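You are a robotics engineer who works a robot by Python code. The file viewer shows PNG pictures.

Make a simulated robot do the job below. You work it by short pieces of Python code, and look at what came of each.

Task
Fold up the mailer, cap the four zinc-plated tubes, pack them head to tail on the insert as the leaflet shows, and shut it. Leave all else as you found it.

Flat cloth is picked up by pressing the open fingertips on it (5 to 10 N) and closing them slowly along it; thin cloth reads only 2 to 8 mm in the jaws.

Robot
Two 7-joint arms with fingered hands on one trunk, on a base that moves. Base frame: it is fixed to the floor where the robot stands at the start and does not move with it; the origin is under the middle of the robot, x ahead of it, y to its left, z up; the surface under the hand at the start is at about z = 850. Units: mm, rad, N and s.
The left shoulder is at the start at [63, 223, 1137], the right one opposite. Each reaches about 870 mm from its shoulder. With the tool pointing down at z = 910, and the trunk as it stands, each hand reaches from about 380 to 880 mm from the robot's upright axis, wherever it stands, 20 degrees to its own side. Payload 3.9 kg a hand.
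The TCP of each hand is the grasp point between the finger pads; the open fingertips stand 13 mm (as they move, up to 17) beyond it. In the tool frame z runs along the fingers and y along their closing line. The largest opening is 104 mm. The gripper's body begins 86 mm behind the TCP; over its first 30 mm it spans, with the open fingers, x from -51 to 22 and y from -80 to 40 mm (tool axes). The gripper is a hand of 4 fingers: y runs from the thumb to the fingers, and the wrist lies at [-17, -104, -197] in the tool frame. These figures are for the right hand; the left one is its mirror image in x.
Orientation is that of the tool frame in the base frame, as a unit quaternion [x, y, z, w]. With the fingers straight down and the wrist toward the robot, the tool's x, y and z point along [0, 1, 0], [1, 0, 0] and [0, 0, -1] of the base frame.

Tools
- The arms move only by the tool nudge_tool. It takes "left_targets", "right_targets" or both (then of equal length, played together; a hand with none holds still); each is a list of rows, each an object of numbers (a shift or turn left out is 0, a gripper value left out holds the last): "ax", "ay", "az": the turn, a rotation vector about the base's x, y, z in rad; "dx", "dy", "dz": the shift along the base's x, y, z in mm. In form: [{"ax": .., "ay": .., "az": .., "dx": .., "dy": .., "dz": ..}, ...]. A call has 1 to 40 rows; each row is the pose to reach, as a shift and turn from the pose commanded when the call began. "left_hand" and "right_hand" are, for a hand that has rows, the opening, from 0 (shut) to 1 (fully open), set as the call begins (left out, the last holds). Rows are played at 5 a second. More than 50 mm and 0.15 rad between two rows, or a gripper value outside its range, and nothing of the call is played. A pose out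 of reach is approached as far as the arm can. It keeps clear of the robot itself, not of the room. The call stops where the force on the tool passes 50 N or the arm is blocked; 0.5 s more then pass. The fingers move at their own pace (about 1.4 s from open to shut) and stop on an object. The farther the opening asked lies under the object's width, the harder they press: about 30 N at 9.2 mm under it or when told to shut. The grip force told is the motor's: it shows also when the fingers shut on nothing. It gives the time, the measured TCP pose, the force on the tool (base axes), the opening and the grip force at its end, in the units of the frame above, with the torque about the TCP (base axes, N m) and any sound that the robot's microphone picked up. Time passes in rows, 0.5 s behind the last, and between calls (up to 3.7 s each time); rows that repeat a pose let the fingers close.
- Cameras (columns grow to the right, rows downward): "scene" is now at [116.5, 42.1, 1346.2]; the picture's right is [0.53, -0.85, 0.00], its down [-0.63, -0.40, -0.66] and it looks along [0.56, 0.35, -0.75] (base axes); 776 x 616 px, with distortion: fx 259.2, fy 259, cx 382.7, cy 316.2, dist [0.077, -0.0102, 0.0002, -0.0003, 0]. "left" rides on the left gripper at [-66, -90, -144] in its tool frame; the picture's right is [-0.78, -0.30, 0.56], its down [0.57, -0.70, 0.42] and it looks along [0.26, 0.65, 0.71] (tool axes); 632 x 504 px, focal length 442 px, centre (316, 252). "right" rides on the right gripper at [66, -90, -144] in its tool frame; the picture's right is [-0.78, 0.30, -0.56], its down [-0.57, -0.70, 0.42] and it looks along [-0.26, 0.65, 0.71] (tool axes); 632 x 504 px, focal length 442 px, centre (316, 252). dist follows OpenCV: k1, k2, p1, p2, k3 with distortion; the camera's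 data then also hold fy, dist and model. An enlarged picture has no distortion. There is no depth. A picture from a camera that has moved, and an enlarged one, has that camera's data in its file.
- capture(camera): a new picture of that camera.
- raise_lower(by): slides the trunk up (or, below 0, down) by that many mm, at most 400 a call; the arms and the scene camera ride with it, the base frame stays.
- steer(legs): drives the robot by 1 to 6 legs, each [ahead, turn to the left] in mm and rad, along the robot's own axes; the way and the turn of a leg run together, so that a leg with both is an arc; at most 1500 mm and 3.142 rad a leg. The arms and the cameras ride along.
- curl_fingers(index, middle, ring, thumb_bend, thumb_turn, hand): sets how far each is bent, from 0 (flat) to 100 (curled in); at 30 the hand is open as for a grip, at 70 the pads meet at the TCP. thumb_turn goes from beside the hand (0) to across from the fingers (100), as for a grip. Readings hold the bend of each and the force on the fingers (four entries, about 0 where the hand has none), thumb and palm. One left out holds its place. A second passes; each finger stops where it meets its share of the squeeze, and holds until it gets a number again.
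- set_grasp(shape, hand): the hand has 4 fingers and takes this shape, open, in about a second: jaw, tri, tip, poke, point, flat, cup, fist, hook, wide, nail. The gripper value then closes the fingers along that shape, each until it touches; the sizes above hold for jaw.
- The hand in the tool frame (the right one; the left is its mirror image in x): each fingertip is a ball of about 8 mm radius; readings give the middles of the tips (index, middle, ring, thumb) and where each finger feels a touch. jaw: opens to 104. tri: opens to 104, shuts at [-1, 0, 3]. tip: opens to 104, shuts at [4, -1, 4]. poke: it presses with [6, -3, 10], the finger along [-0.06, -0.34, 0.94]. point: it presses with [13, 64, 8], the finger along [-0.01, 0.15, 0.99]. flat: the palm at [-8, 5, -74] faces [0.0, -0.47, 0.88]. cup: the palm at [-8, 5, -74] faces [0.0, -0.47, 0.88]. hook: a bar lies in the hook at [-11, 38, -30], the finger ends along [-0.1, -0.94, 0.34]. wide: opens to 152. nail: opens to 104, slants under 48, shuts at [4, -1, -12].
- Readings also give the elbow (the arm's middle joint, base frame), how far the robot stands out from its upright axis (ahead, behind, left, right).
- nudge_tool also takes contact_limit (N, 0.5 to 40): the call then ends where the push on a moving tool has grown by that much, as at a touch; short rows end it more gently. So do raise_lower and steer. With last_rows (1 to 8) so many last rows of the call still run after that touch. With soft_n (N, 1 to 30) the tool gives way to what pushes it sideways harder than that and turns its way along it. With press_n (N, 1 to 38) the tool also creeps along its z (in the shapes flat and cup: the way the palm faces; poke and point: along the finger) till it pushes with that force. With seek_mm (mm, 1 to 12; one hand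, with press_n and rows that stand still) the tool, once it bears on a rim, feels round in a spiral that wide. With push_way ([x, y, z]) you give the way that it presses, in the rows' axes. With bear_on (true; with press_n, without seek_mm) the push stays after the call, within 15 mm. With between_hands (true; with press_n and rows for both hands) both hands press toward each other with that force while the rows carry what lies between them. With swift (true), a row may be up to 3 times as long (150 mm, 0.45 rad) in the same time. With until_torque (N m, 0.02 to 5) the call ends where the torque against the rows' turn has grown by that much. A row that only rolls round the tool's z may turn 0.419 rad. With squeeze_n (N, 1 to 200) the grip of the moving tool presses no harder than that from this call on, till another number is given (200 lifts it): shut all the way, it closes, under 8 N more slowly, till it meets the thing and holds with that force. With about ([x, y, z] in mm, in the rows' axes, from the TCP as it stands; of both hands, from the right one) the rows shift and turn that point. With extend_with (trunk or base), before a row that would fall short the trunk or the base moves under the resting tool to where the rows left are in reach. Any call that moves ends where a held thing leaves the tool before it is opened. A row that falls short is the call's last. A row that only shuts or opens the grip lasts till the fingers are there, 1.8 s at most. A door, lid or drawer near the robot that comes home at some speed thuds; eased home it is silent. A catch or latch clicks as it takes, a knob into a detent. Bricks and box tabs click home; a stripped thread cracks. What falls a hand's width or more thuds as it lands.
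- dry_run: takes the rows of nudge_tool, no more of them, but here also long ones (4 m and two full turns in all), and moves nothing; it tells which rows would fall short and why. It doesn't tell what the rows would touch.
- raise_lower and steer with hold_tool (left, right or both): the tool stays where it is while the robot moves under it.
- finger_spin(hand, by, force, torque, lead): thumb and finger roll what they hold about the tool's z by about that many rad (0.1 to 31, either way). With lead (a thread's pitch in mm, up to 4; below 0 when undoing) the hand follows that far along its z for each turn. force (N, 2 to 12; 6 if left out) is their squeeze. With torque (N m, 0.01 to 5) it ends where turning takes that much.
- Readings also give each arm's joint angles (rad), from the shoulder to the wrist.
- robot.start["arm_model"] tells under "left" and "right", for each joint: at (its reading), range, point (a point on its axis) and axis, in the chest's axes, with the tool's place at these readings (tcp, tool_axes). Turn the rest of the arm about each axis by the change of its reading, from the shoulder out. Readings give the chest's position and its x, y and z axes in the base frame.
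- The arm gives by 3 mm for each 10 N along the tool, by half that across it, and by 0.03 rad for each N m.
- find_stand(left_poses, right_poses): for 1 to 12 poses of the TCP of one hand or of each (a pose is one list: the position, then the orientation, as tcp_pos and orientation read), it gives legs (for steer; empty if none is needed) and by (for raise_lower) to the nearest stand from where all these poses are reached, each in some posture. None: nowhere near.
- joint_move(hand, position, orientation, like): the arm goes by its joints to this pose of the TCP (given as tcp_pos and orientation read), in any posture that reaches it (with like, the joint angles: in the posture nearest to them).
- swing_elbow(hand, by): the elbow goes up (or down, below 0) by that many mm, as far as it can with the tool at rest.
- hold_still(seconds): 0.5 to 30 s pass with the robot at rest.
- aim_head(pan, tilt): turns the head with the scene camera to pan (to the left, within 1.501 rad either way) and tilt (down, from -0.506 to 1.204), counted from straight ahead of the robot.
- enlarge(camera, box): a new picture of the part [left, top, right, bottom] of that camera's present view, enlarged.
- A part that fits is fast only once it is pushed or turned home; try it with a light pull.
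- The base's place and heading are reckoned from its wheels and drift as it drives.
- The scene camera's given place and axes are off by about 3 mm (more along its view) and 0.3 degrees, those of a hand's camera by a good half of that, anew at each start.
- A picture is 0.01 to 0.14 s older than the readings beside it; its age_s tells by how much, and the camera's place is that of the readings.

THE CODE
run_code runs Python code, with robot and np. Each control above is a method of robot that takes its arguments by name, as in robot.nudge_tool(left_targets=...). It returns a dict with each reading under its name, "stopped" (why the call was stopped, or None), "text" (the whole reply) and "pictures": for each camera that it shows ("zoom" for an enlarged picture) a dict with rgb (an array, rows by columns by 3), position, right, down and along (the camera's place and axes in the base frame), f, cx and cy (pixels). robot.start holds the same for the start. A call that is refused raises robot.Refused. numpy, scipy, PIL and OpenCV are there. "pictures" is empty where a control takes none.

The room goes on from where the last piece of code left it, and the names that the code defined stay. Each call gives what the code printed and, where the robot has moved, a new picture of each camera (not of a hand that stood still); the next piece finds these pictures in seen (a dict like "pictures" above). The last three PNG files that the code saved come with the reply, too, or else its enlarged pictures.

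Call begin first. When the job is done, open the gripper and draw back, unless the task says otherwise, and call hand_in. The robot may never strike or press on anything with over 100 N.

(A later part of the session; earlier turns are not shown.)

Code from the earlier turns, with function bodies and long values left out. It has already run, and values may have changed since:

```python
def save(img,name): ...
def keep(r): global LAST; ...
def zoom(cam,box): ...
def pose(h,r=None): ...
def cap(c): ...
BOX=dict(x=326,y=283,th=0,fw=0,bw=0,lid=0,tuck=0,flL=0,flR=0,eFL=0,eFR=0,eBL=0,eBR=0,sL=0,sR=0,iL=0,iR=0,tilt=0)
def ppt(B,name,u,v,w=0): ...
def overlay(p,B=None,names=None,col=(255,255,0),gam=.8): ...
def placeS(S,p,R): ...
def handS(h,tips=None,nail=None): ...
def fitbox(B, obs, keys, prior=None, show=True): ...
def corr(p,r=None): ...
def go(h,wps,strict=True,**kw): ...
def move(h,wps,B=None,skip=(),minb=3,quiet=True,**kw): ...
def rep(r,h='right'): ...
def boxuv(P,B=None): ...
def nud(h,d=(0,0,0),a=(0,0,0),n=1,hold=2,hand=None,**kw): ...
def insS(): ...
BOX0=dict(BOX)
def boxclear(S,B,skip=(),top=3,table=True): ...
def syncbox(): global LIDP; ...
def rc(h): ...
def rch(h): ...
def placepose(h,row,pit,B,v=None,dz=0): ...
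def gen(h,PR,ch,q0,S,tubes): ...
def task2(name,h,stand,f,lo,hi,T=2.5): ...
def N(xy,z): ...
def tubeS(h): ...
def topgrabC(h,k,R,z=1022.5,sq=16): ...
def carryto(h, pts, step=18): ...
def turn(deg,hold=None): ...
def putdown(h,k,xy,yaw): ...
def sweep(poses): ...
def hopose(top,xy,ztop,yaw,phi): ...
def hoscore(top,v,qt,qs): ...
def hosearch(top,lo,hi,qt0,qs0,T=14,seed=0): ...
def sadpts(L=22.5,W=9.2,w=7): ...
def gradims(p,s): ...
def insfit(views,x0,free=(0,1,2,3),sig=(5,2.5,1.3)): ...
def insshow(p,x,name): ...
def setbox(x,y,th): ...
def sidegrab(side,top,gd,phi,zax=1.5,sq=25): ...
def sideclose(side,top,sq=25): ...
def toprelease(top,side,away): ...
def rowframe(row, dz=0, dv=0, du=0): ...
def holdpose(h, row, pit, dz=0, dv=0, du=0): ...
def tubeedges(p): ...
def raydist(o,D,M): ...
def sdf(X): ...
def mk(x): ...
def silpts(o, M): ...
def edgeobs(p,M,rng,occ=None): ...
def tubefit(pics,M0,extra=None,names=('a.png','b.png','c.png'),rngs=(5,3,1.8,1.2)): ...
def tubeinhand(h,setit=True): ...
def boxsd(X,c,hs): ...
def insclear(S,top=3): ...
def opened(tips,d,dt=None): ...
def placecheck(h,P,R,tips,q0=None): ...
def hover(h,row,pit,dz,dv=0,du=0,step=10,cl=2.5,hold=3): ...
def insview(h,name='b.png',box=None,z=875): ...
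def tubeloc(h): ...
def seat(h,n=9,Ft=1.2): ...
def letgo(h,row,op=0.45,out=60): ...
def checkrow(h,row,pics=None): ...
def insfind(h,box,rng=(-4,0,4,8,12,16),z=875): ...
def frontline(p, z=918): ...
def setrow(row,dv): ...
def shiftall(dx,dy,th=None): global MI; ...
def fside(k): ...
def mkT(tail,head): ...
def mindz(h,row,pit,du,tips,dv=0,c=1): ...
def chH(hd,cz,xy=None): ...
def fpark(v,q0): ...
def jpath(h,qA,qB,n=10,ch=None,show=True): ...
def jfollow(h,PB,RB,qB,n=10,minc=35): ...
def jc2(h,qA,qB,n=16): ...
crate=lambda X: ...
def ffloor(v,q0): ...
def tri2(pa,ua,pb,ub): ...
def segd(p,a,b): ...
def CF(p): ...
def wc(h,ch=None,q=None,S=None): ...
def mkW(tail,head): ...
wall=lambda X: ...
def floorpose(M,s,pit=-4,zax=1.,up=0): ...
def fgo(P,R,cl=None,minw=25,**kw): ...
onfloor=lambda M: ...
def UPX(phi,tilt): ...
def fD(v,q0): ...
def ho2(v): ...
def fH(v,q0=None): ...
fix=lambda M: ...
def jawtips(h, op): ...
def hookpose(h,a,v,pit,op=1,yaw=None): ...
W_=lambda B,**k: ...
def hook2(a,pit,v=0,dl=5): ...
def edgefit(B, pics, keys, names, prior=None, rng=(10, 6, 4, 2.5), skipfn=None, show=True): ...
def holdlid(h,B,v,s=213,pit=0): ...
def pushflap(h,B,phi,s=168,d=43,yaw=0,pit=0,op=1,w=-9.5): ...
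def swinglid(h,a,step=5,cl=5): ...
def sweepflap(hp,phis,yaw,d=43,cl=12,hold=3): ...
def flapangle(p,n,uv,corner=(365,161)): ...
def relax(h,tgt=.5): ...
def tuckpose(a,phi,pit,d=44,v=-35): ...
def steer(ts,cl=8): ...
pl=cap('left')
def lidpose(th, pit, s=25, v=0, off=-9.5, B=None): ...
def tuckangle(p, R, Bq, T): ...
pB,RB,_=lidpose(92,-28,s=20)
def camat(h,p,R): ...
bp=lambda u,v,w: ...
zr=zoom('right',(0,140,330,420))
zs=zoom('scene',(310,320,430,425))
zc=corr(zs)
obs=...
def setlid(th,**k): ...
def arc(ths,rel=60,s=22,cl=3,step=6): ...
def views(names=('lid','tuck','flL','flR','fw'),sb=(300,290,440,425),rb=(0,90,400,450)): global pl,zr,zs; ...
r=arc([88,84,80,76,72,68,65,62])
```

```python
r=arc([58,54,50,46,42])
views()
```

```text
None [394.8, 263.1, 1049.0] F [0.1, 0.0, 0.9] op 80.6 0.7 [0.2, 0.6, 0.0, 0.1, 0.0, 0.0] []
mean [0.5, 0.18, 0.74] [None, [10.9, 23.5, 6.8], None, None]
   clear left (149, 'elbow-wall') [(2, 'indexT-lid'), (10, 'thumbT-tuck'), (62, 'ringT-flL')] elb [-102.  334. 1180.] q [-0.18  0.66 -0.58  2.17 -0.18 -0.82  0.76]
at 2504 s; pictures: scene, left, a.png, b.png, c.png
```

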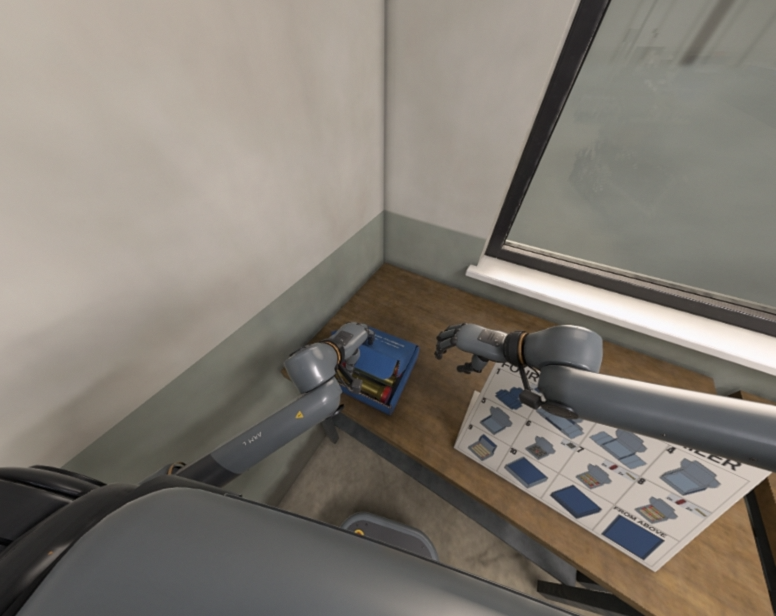

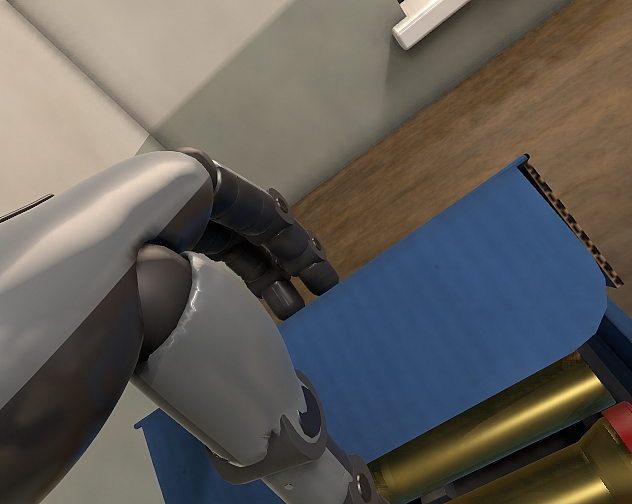

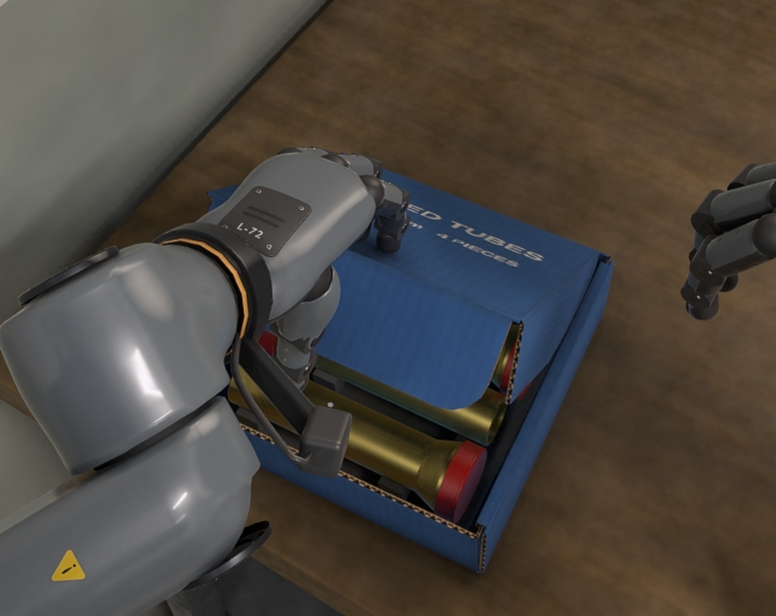

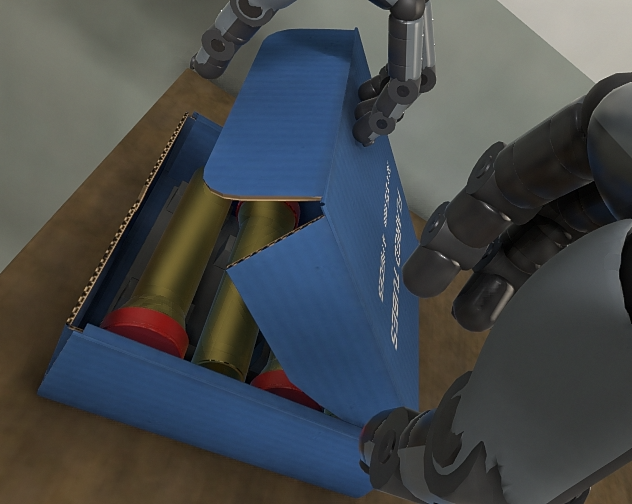

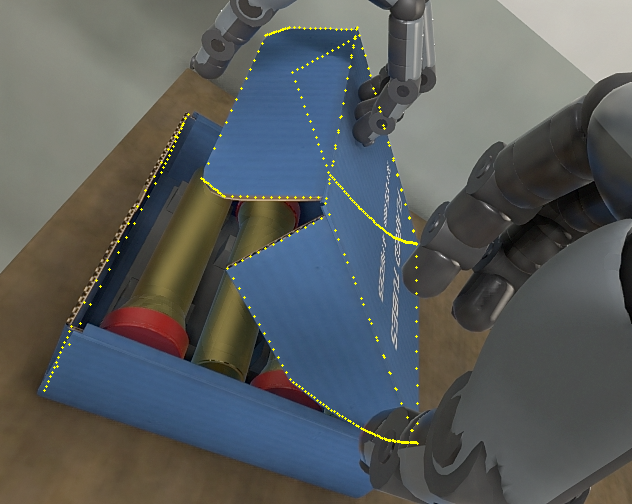

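```python
r=arc([38,34,31,28],rel=lambda t:np.interp(t,[28,42],[50,60]),s=24)
r=keep(robot.curl_fingers(thumb_bend=42,hand='left'));rep(r,'left')
r=keep(robot.curl_fingers(thumb_bend=54,hand='left'));rep(r,'left');print(r['left_fingertips'],r.get('left_touch'))
views()
```

```text
None [369.2, 261.3, 1010.1] F [0.9, 0.0, -0.6] op 80.5 0.5 [0.1, 0.5, 0.0, 0.0, 0.1, 0.0] []
mean [0.04, 0.05, 0.68] [None, [12.5, 22.7, 8.9], None, None]
   clear left (185, 'elbow-wall') [(1, 'middleT-lid'), (16, 'ringT-tuck'), (61, 'ringT-flL')] elb [-145.  297. 1181.] q [-0.35  0.58 -0.55  2.08 -0.38 -0.58  0.8 ]
None [369.3, 261.4, 1010.2] F [0.3, -0.1, -0.1] op 58.6 0.0 [0.1, 0.5, 0.1, 0.0, 0.0, 0.0] []
None [369.3, 261.4, 1010.2] F [0.3, -0.2, 1.0] op 44.3 0.3 [0.1, 0.5, 0.0, 0.1, 0.0, 0.0] []
[[-9.0, 28.9, 4.3], [11.0, 27.4, 4.0], [31.6, 28.5, 0.7], [0.1, -29.9, 2.1]] [None, [10.7, 22.5, 8.6], None, None]
at 2509 s; pictures: scene, left, a.png, b.png, c.png
```

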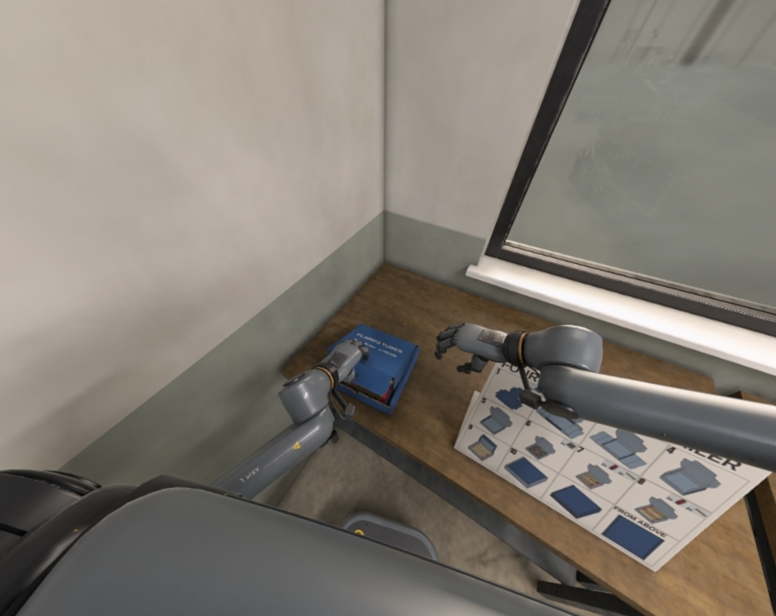

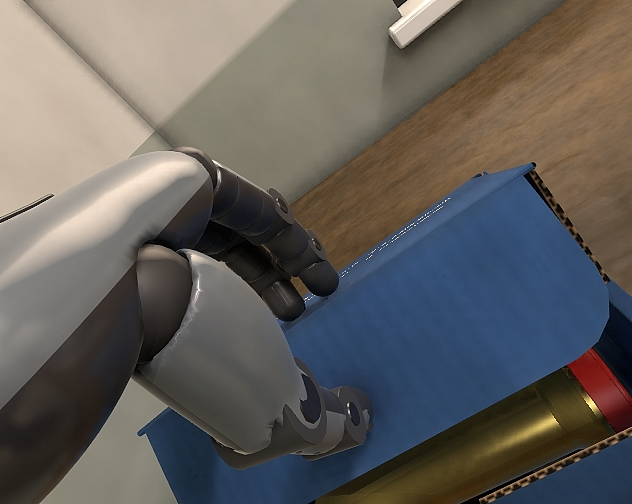

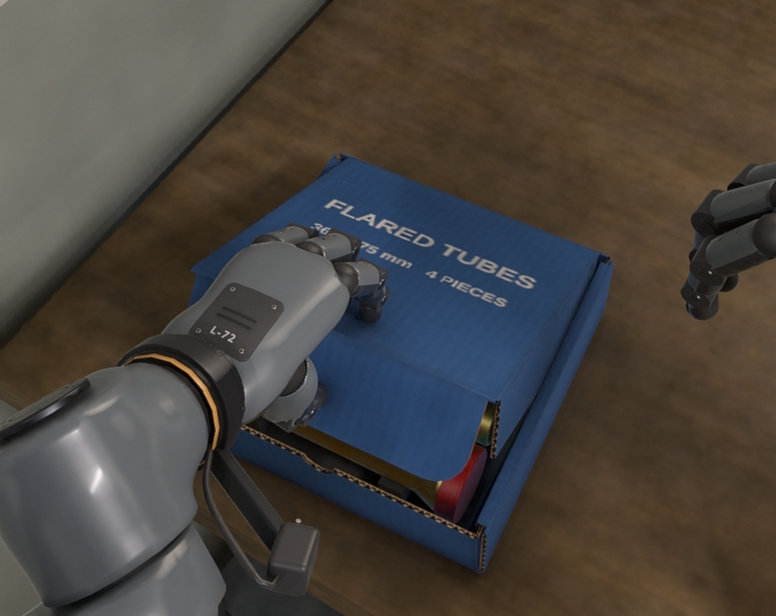

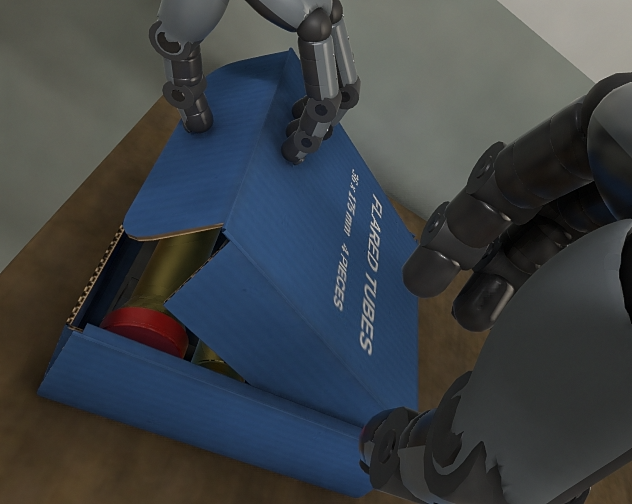

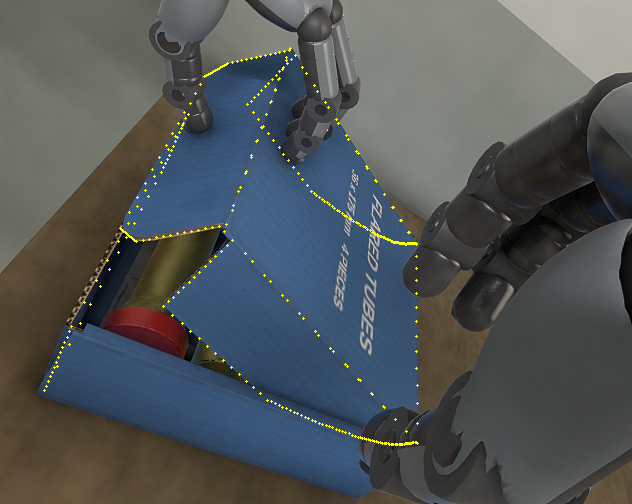

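```python
r=arc([26,24,22],rel=lambda t:np.interp(t,[22,28],[62,50]),s=24,cl=6,step=3)
p,R=pose('left');T=np.array(r['left_fingertips'][3]);print(T,tuckangle(p,R,BOX,T))
BOX['tuck']=BOX0['tuck']=97
views(rb=(0,120,330,400))
```

```text
None [362.7, 260.0, 983.2] F [-1.7, -0.5, 0.0] op 45.1 1.1 [0.0, 0.0, 0.0, 0.0, 1.9, 0.0] []
mean [-1.39, -0.08, 0.97] [None, None, None, [0.0, -27.4, 10.6]]
   clear left (160, 'palm-table') [(-4, 'thumb3-tuck'), (1, 'middleT-lid'), (36, 'thumbT-fw')] elb [-153.  140. 1167.] q [-0.59  0.05 -0.28  1.81 -0.77  0.13  0.68]
[  0.  -30.9   4.3] (np.float64(97.84791757548524), np.float64(42.61811822106433))
at 2513 s; pictures: scene, left, a.png, b.png, c.png
```

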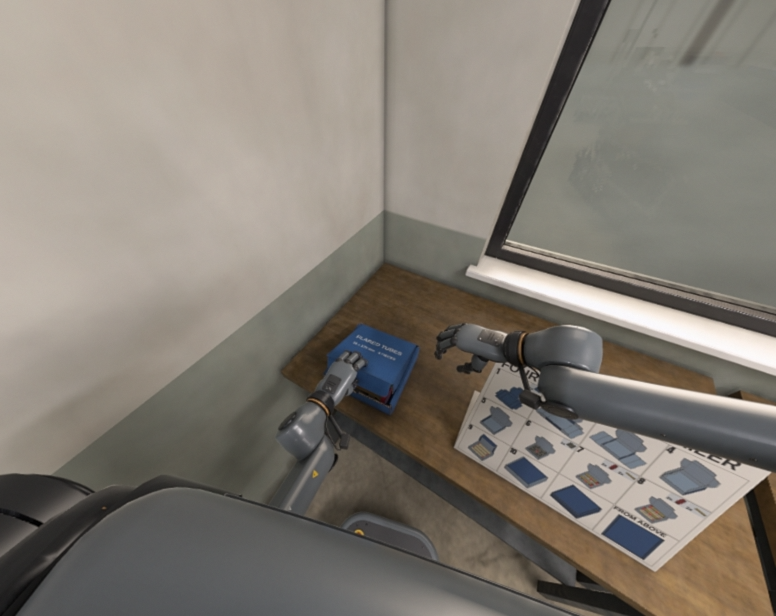

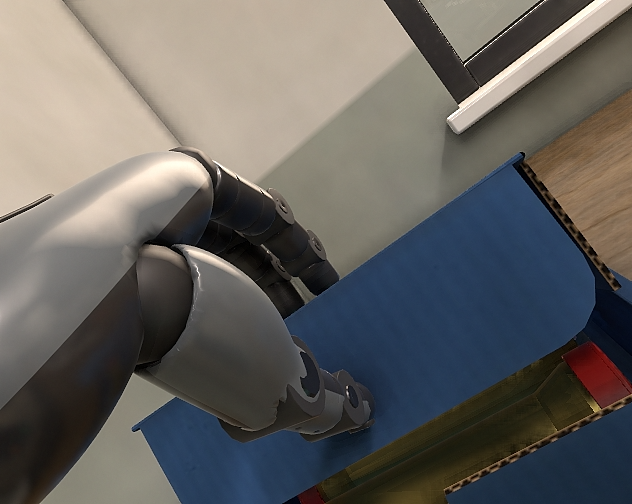

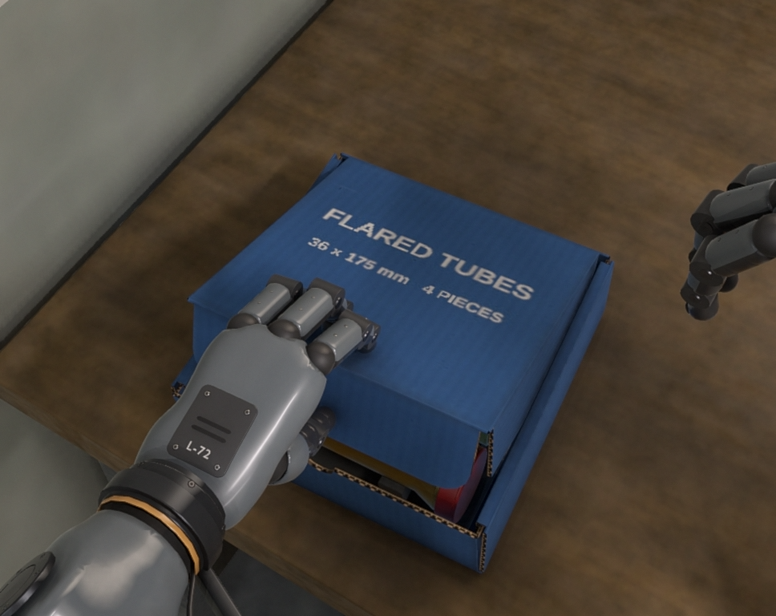

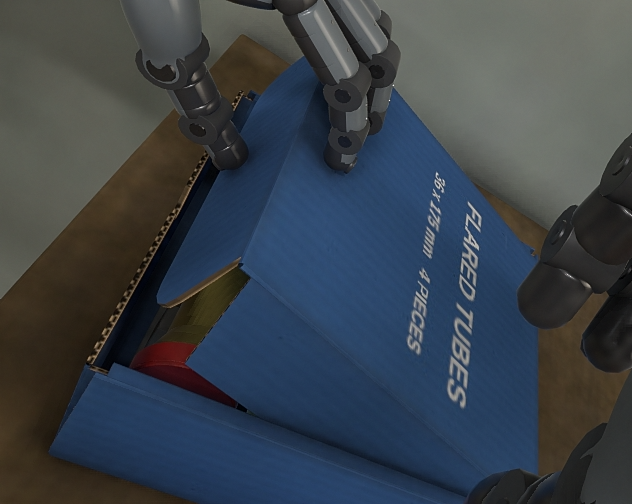

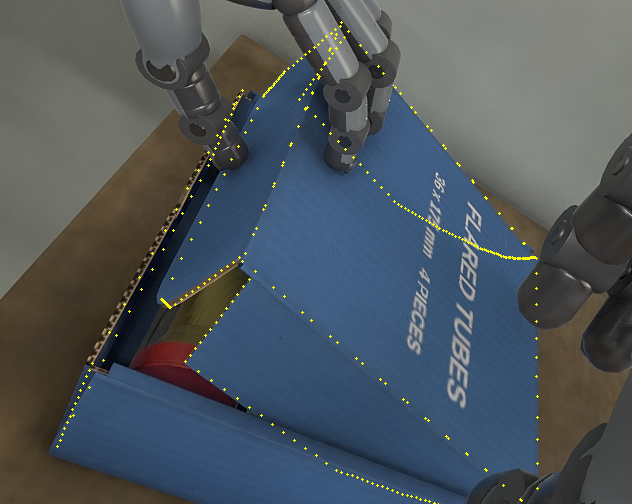

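```python
r=arc([20,18,16,14],rel=lambda t:np.interp(t,[14,22],[59.5,62]),s=24,cl=3,step=3)
p,R=pose('left');T=np.array(r['left_fingertips'][3]);a=tuckangle(p,R,BOX,T);print(T,a)
BOX['tuck']=BOX0['tuck']=a[0]
print('tip',np.round(boxuv(ppt(BOX,'tuck',454,0)),1),'wall',np.round(boxuv(ppt(BOX,'fw',-177,0)),1))
views(rb=(0,120,330,400))
```

```text
stopped in row 11 (left hand): the held thing left the tool; the commanded pose is now the measured one [356.7, 257.7, 963.6] F [-1.7, -1.3, 0.4] op 43.9 0.2 [0.0, 0.0, 0.0, 0.1, 0.7, 0.1] []
mean None [None, None, None, [-0.1, -25.7, 10.8]]
   clear left (135, 'palm-table') [(-6, 'indexD-lid'), (-3, 'thumbT-tuck'), (15, 'thumbT-fw')] elb [-144.  121. 1168.] q [-0.6  -0.02 -0.25  1.73 -0.61  0.28  0.47]
[ -0.2 -30.2   4.3] (np.float64(98.80847419638886), np.float64(63.35454612516935))
tip [-102.2    0.    88.2] wall [-115.3    0.    66.8]
at 2516 s; pictures: scene, left, a.png, b.png, c.png
```

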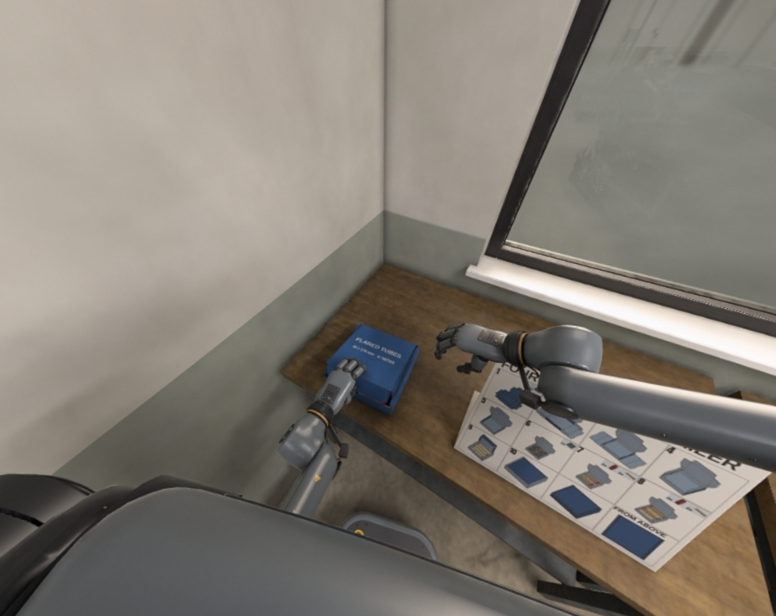

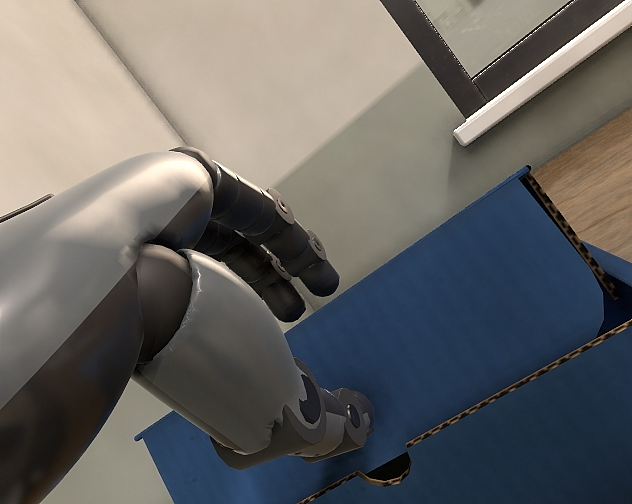

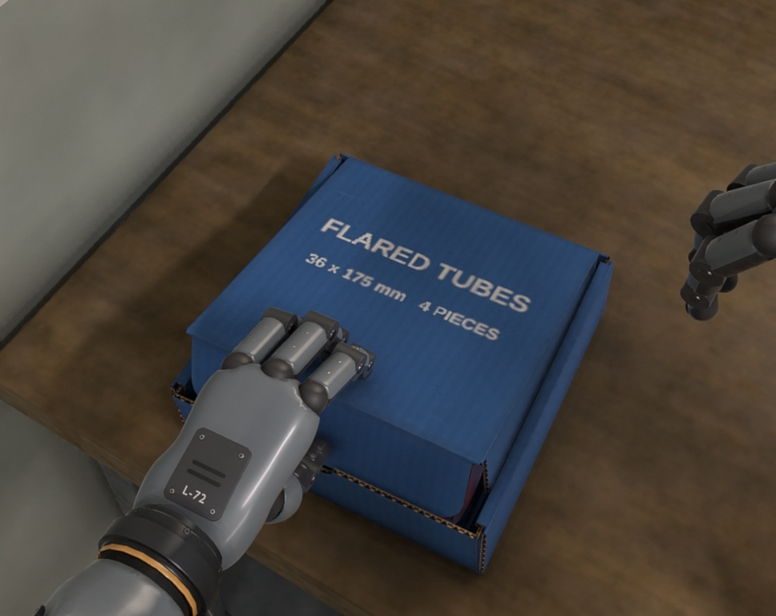

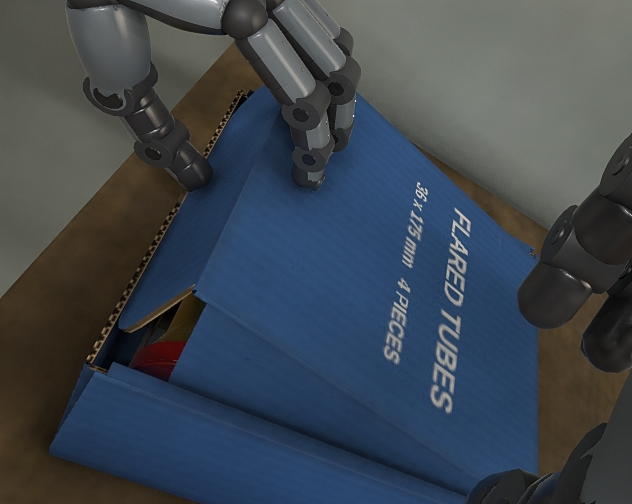

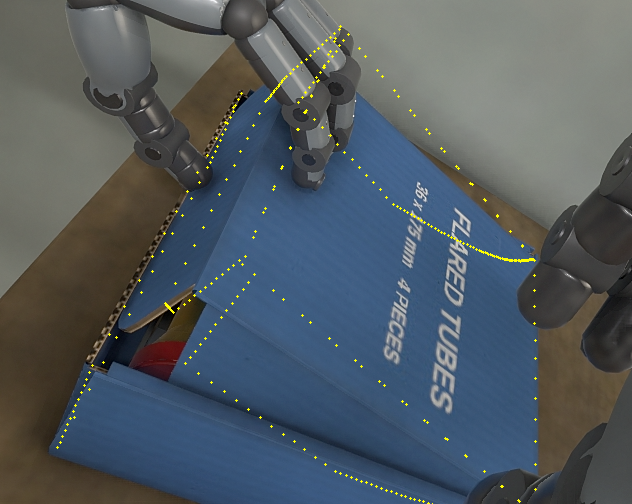

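```python
pl=cap('left');setlid(15.5)
obs=[(zr,'lid',(392.5,-102.5,-1),(196,293)),(zr,'tuck',(440,-98),(131,330)),(pl,'lid',(392.5,-102.5,-1),(528,167)),(pl,'lid',(392.5,102.5,-1),(136,437))]
Bq=fitbox(W_(BOX,tuck=92),obs,['lid','tuck'])
print('theta',180-Bq['bw']-Bq['lid'],'tip',np.round(boxuv(ppt(Bq,'tuck',454,0)),1))
save(overlay(pl,Bq,names=('lid','tuck','fw')),'a.png');save(overlay(zr,Bq,names=('lid','tuck','fw','flR')),'b.png')
zl=zoom('left',(280,330,500,504));save(zl['rgb'],'c.png')
```

```text
{'lid': 76.0, 'tuck': 89.8} res [ 0.7 -1.2 -1.7  2.9  7.1 -6.6 -6.9  3.7]
theta 15.0 tip [-112.6    0.    63.8]
at 2516 s; pictures: a.png, b.png, c.png
```

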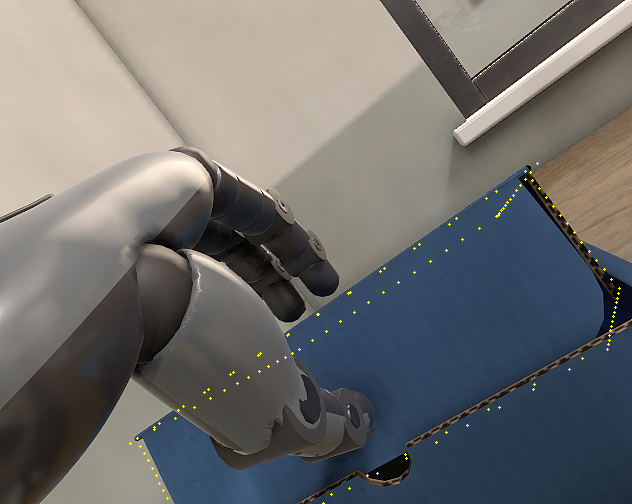

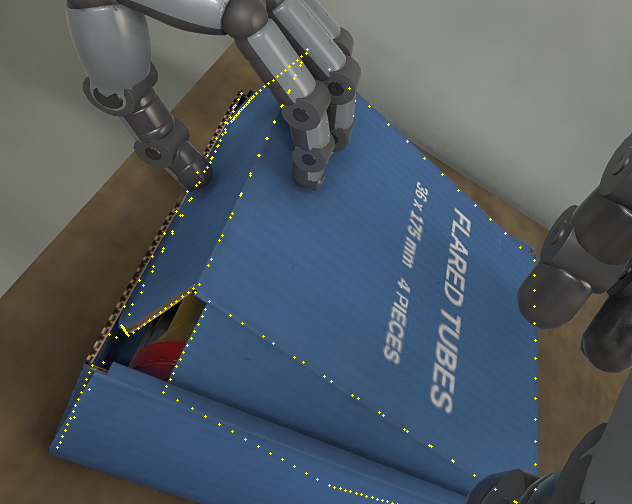

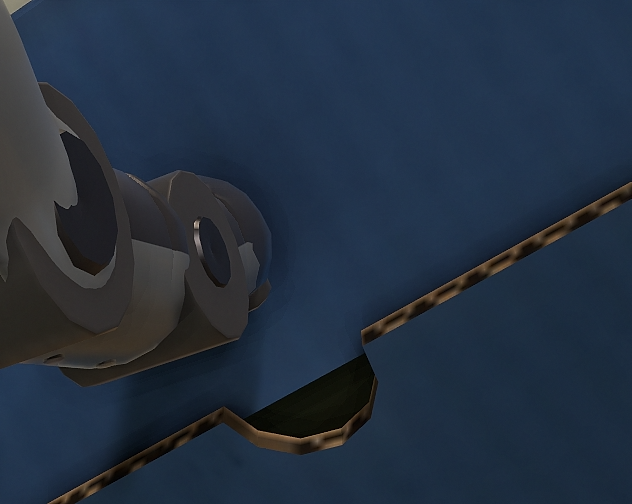

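```python
setlid(15,tuck=90)
relf=lambda t:np.interp(t,[0,5,8,11,13.5,16],[15,28,39,50,58,60])
for t in (13.5,12,11,9.5,8):
    p,R,Bq=lidpose(t,relf(t)-t,s=24);A=placeS(handS('left'),p,R)
    print(t,np.round(p),boxclear(A,Bq,(('index','lid'),('middle','lid'),('ring','lid')),3))
r=arc([15,13.5,12,11,9.5,8],rel=relf,s=24,cl=4,step=3)
views(rb=(0,120,330,400))
```

```text
13.5 [354. 258. 955.] [(-2, 'thumbT-tuck'), (4, 'thumbT-fw'), (32, 'thumbT-lid')]
12 [352. 258. 952.] [(2, 'thumbT-fw'), (2, 'thumbT-tuck'), (30, 'thumbT-lid')]
11 [351. 258. 950.] [(2, 'thumbT-fw'), (5, 'thumbT-tuck'), (29, 'thumbT-lid')]
9.5 [349. 257. 947.] [(2, 'thumbT-fw'), (9, 'thumbT-tuck'), (27, 'thumbT-lid')]
8 [347. 257. 943.] [(4, 'thumbT-fw'), (12, 'thumbT-tuck'), (26, 'thumbT-lid')]
None [347.1, 256.9, 944.0] F [-0.4, -0.7, 0.8] op 43.9 0.7 [0.0, 1.2, 0.0, 0.1, 0.0, 0.0] []
mean [0.68, 0.02, 1.3] [None, [12.7, 26.7, 12.7], None, None]
   clear left (131, 'palm-table') [(2, 'middleT-lid'), (5, 'thumbT-fw'), (12, 'thumbT-tuck')] elb [-162.  170. 1166.] q [-0.56  0.17 -0.36  1.81 -0.58 -0.06  0.59]
at 2519 s; pictures: scene, left, a.png, b.png, c.png
```

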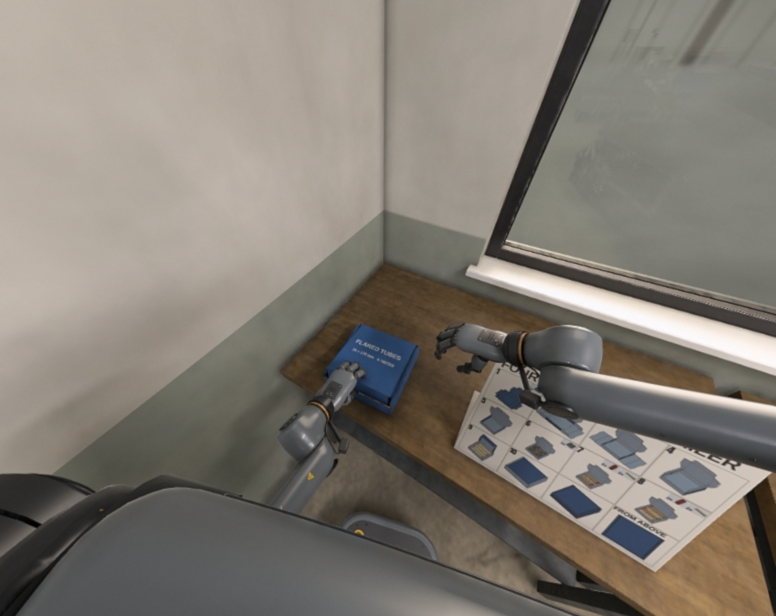

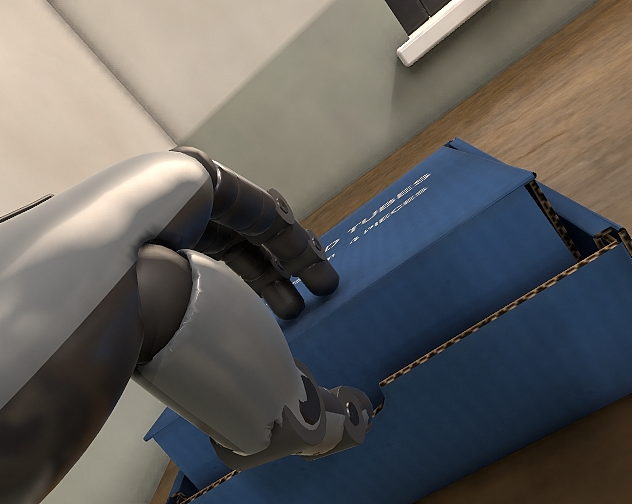

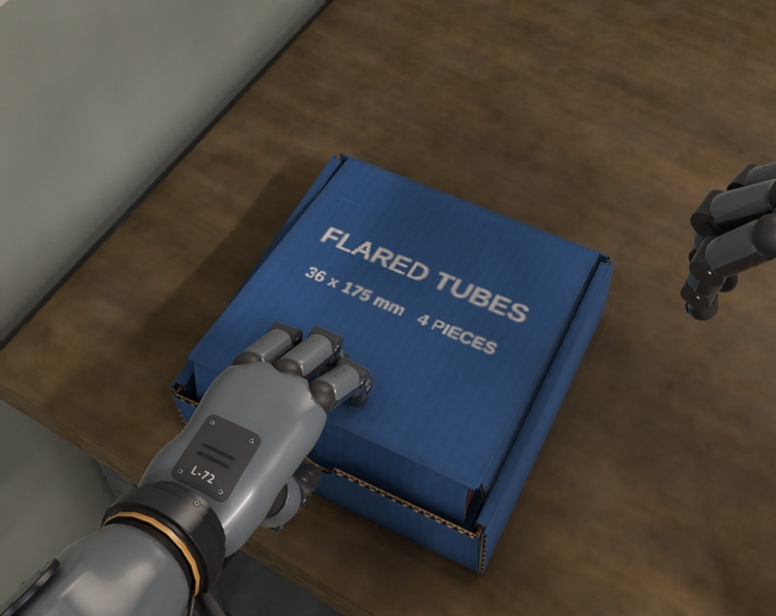

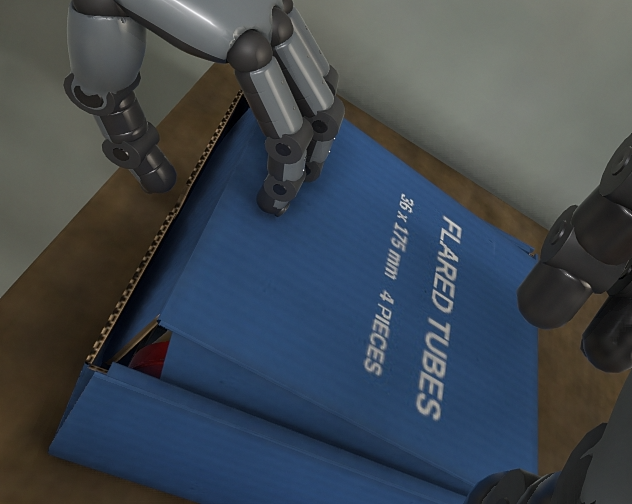

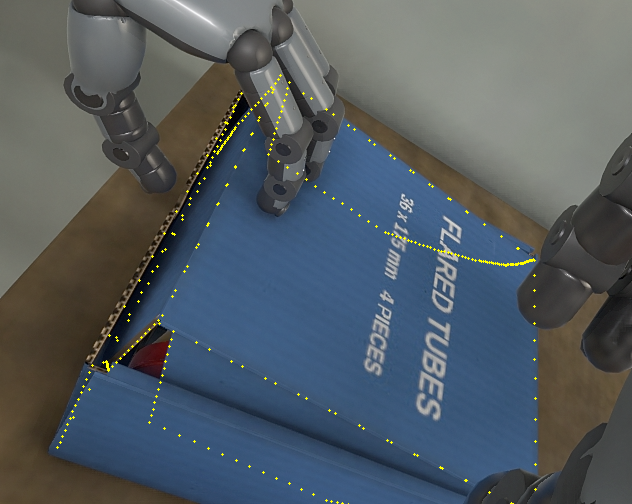

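```python
relf2=lambda t:np.interp(t,[0,3,5,8],[12,20,27,39])
r=arc([6.5,5,3,1.5,0],rel=relf2,s=24,cl=5,step=3)
views(rb=(0,120,330,400))
```

```text
None [341.5, 256.7, 926.6] F [0.2, -0.2, 1.3] op 44.2 1.0 [0.1, 0.9, 0.1, 0.1, 0.0, 0.0] []
mean [0.04, 0.16, 0.77] [None, [10.8, 26.3, 13.6], None, None]
   clear left (129, 'palm-table') [(1, 'middleT-lid'), (13, 'thumbT-fw'), (17, 'middleT-tuck')] elb [-140.  265. 1166.] q [-0.37  0.46 -0.55  1.92 -0.28 -0.59  0.64]
at 2522 s; pictures: scene, left, a.png, b.png, c.png
```

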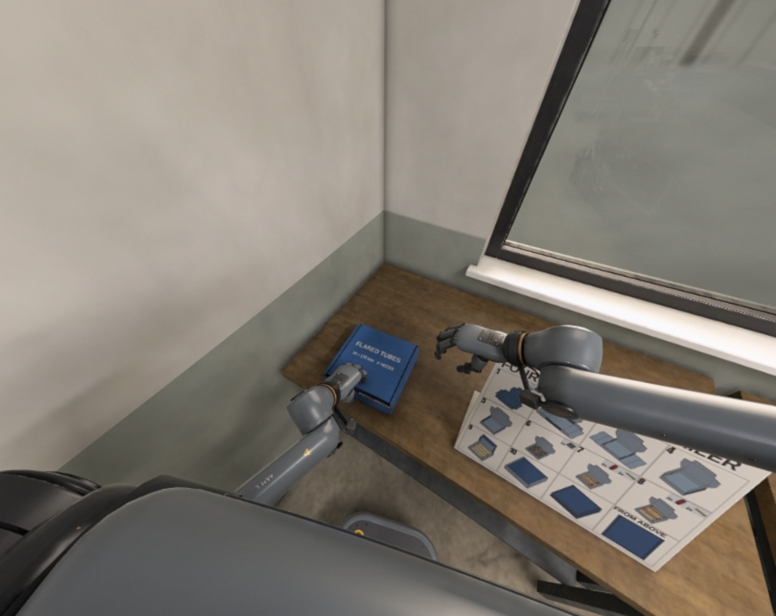

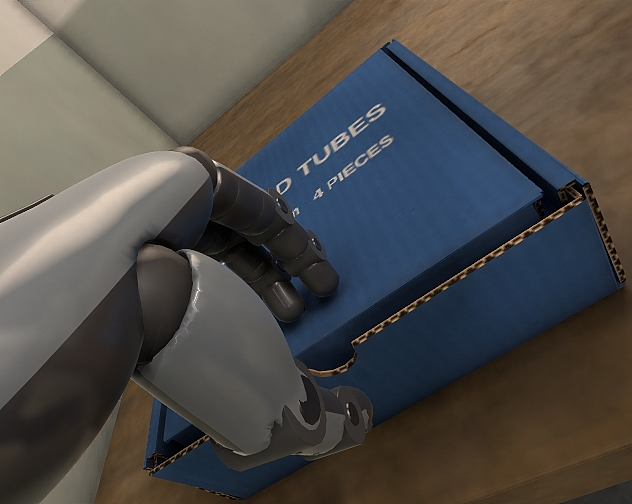

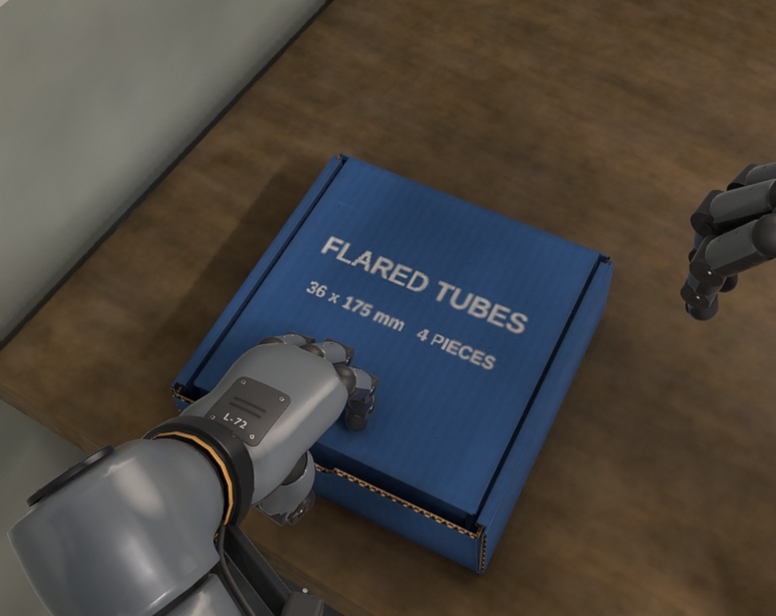

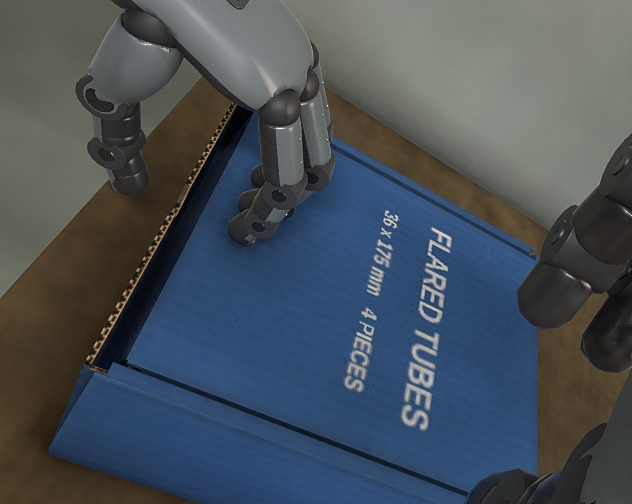

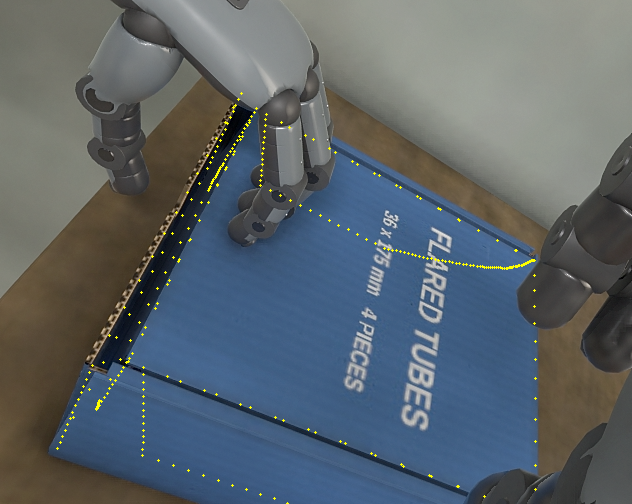

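```python
for i in range(6):
    r=nud('left',(0,0,-1.5),hold=4,contact_limit=5);print('  mean',r.get('left_mean force'))
    if r['stopped'] or r['left_mean force'][2]>4:break
views(rb=(0,120,330,400))
```

```text
None [340.7, 256.9, 924.7] F [0.1, -0.1, 1.7] op 44.2 0.8 [0.0, 1.2, 0.0, 0.0, 0.0, 0.0] []
  mean [-0.06, 0.26, 1.4]
None [342.0, 256.2, 924.1] F [0.3, 0.2, 1.5] op 44.2 0.6 [0.0, 1.2, 0.0, 0.0, 0.0, 0.0] []
  mean [-0.42, 0.31, 1.18]
None [340.5, 257.1, 921.7] F [0.1, -0.5, 2.6] op 44.2 1.1 [0.0, 2.7, 0.0, 0.1, 0.0, 0.1] []
  mean [0.35, 0.14, 2.42]
None [340.6, 257.1, 921.4] F [-1.3, 1.1, 3.7] op 44.2 2.0 [0.0, 4.1, 0.1, 0.0, 0.0, 0.1] []
  mean [0.09, -0.1, 3.98]
None [340.8, 257.1, 921.2] F [-0.6, 0.8, 6.0] op 43.4 3.0 [1.0, 4.9, 0.1, 0.0, 0.0, 0.0] []
  mean [-0.29, 0.51, 5.96]
at 2528 s; pictures: scene, left, a.png, b.png, c.png
```

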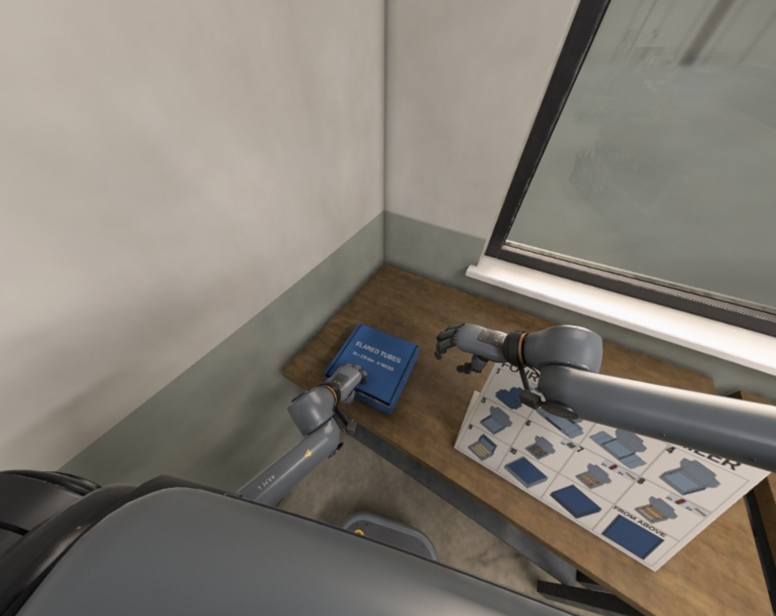

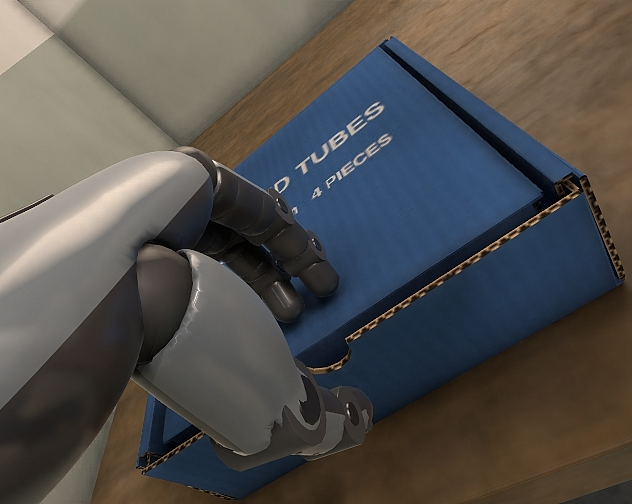

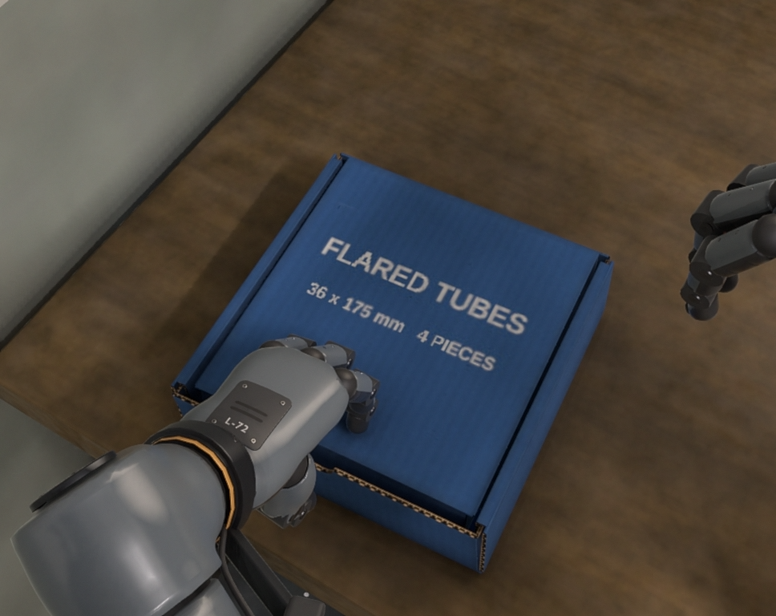

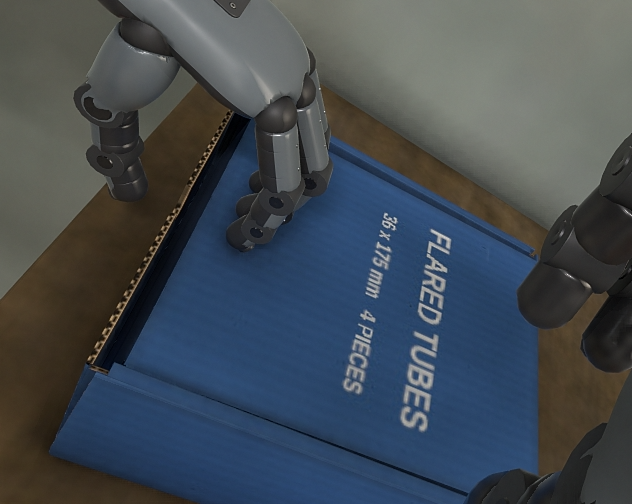

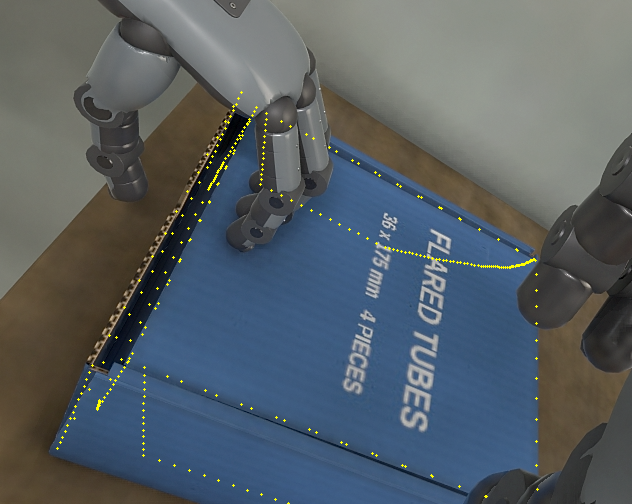

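```python
for dz in (3,3,3,4,5,6):
    r=nud('left',(0,0,dz),n=2,hold=4);print('  mean',r.get('left_mean force'),r.get('left_touch'))
views(rb=(0,120,330,400))
```

```text
None [340.5, 257.1, 921.5] F [0.5, 0.4, 2.8] op 43.4 0.7 [0.0, 2.8, 0.0, 0.1, 0.0, 0.1] []
  mean [0.02, 0.25, 2.8] [None, [11.8, 25.7, 12.3], None, None]
None [340.4, 255.7, 924.0] F [-0.2, 0.1, -0.2] op 43.4 0.0 [0.0, 0.0, 0.0, 0.0, 0.0, 0.0] []
  mean [0.12, 0.1, 0.09] None
None [340.6, 257.2, 927.4] F [0.5, -1.0, 0.5] op 43.4 0.1 [0.0, 0.1, 0.1, 0.1, 0.0, 0.0] []
  mean [0.03, 0.0, 0.11] None
None [341.3, 258.2, 931.5] F [0.3, -0.4, -0.5] op 43.4 0.1 [0.1, 0.1, 0.0, 0.1, 0.0, 0.1] []
  mean [0.01, -0.1, -0.2] None
None [340.7, 256.8, 935.3] F [0.6, -0.3, 0.8] op 43.4 0.0 [0.0, 0.0, 0.0, 0.0, 0.1, 0.0] []
  mean [-0.35, -0.04, 0.13] None
None [339.6, 256.7, 941.7] F [0.0, -0.5, 0.3] op 43.4 0.0 [0.0, 0.1, 0.0, 0.1, 0.0, 0.1] []
  mean [0.19, 0.06, 0.39] None
at 2536 s; pictures: scene, left, a.png, b.png, c.png
```

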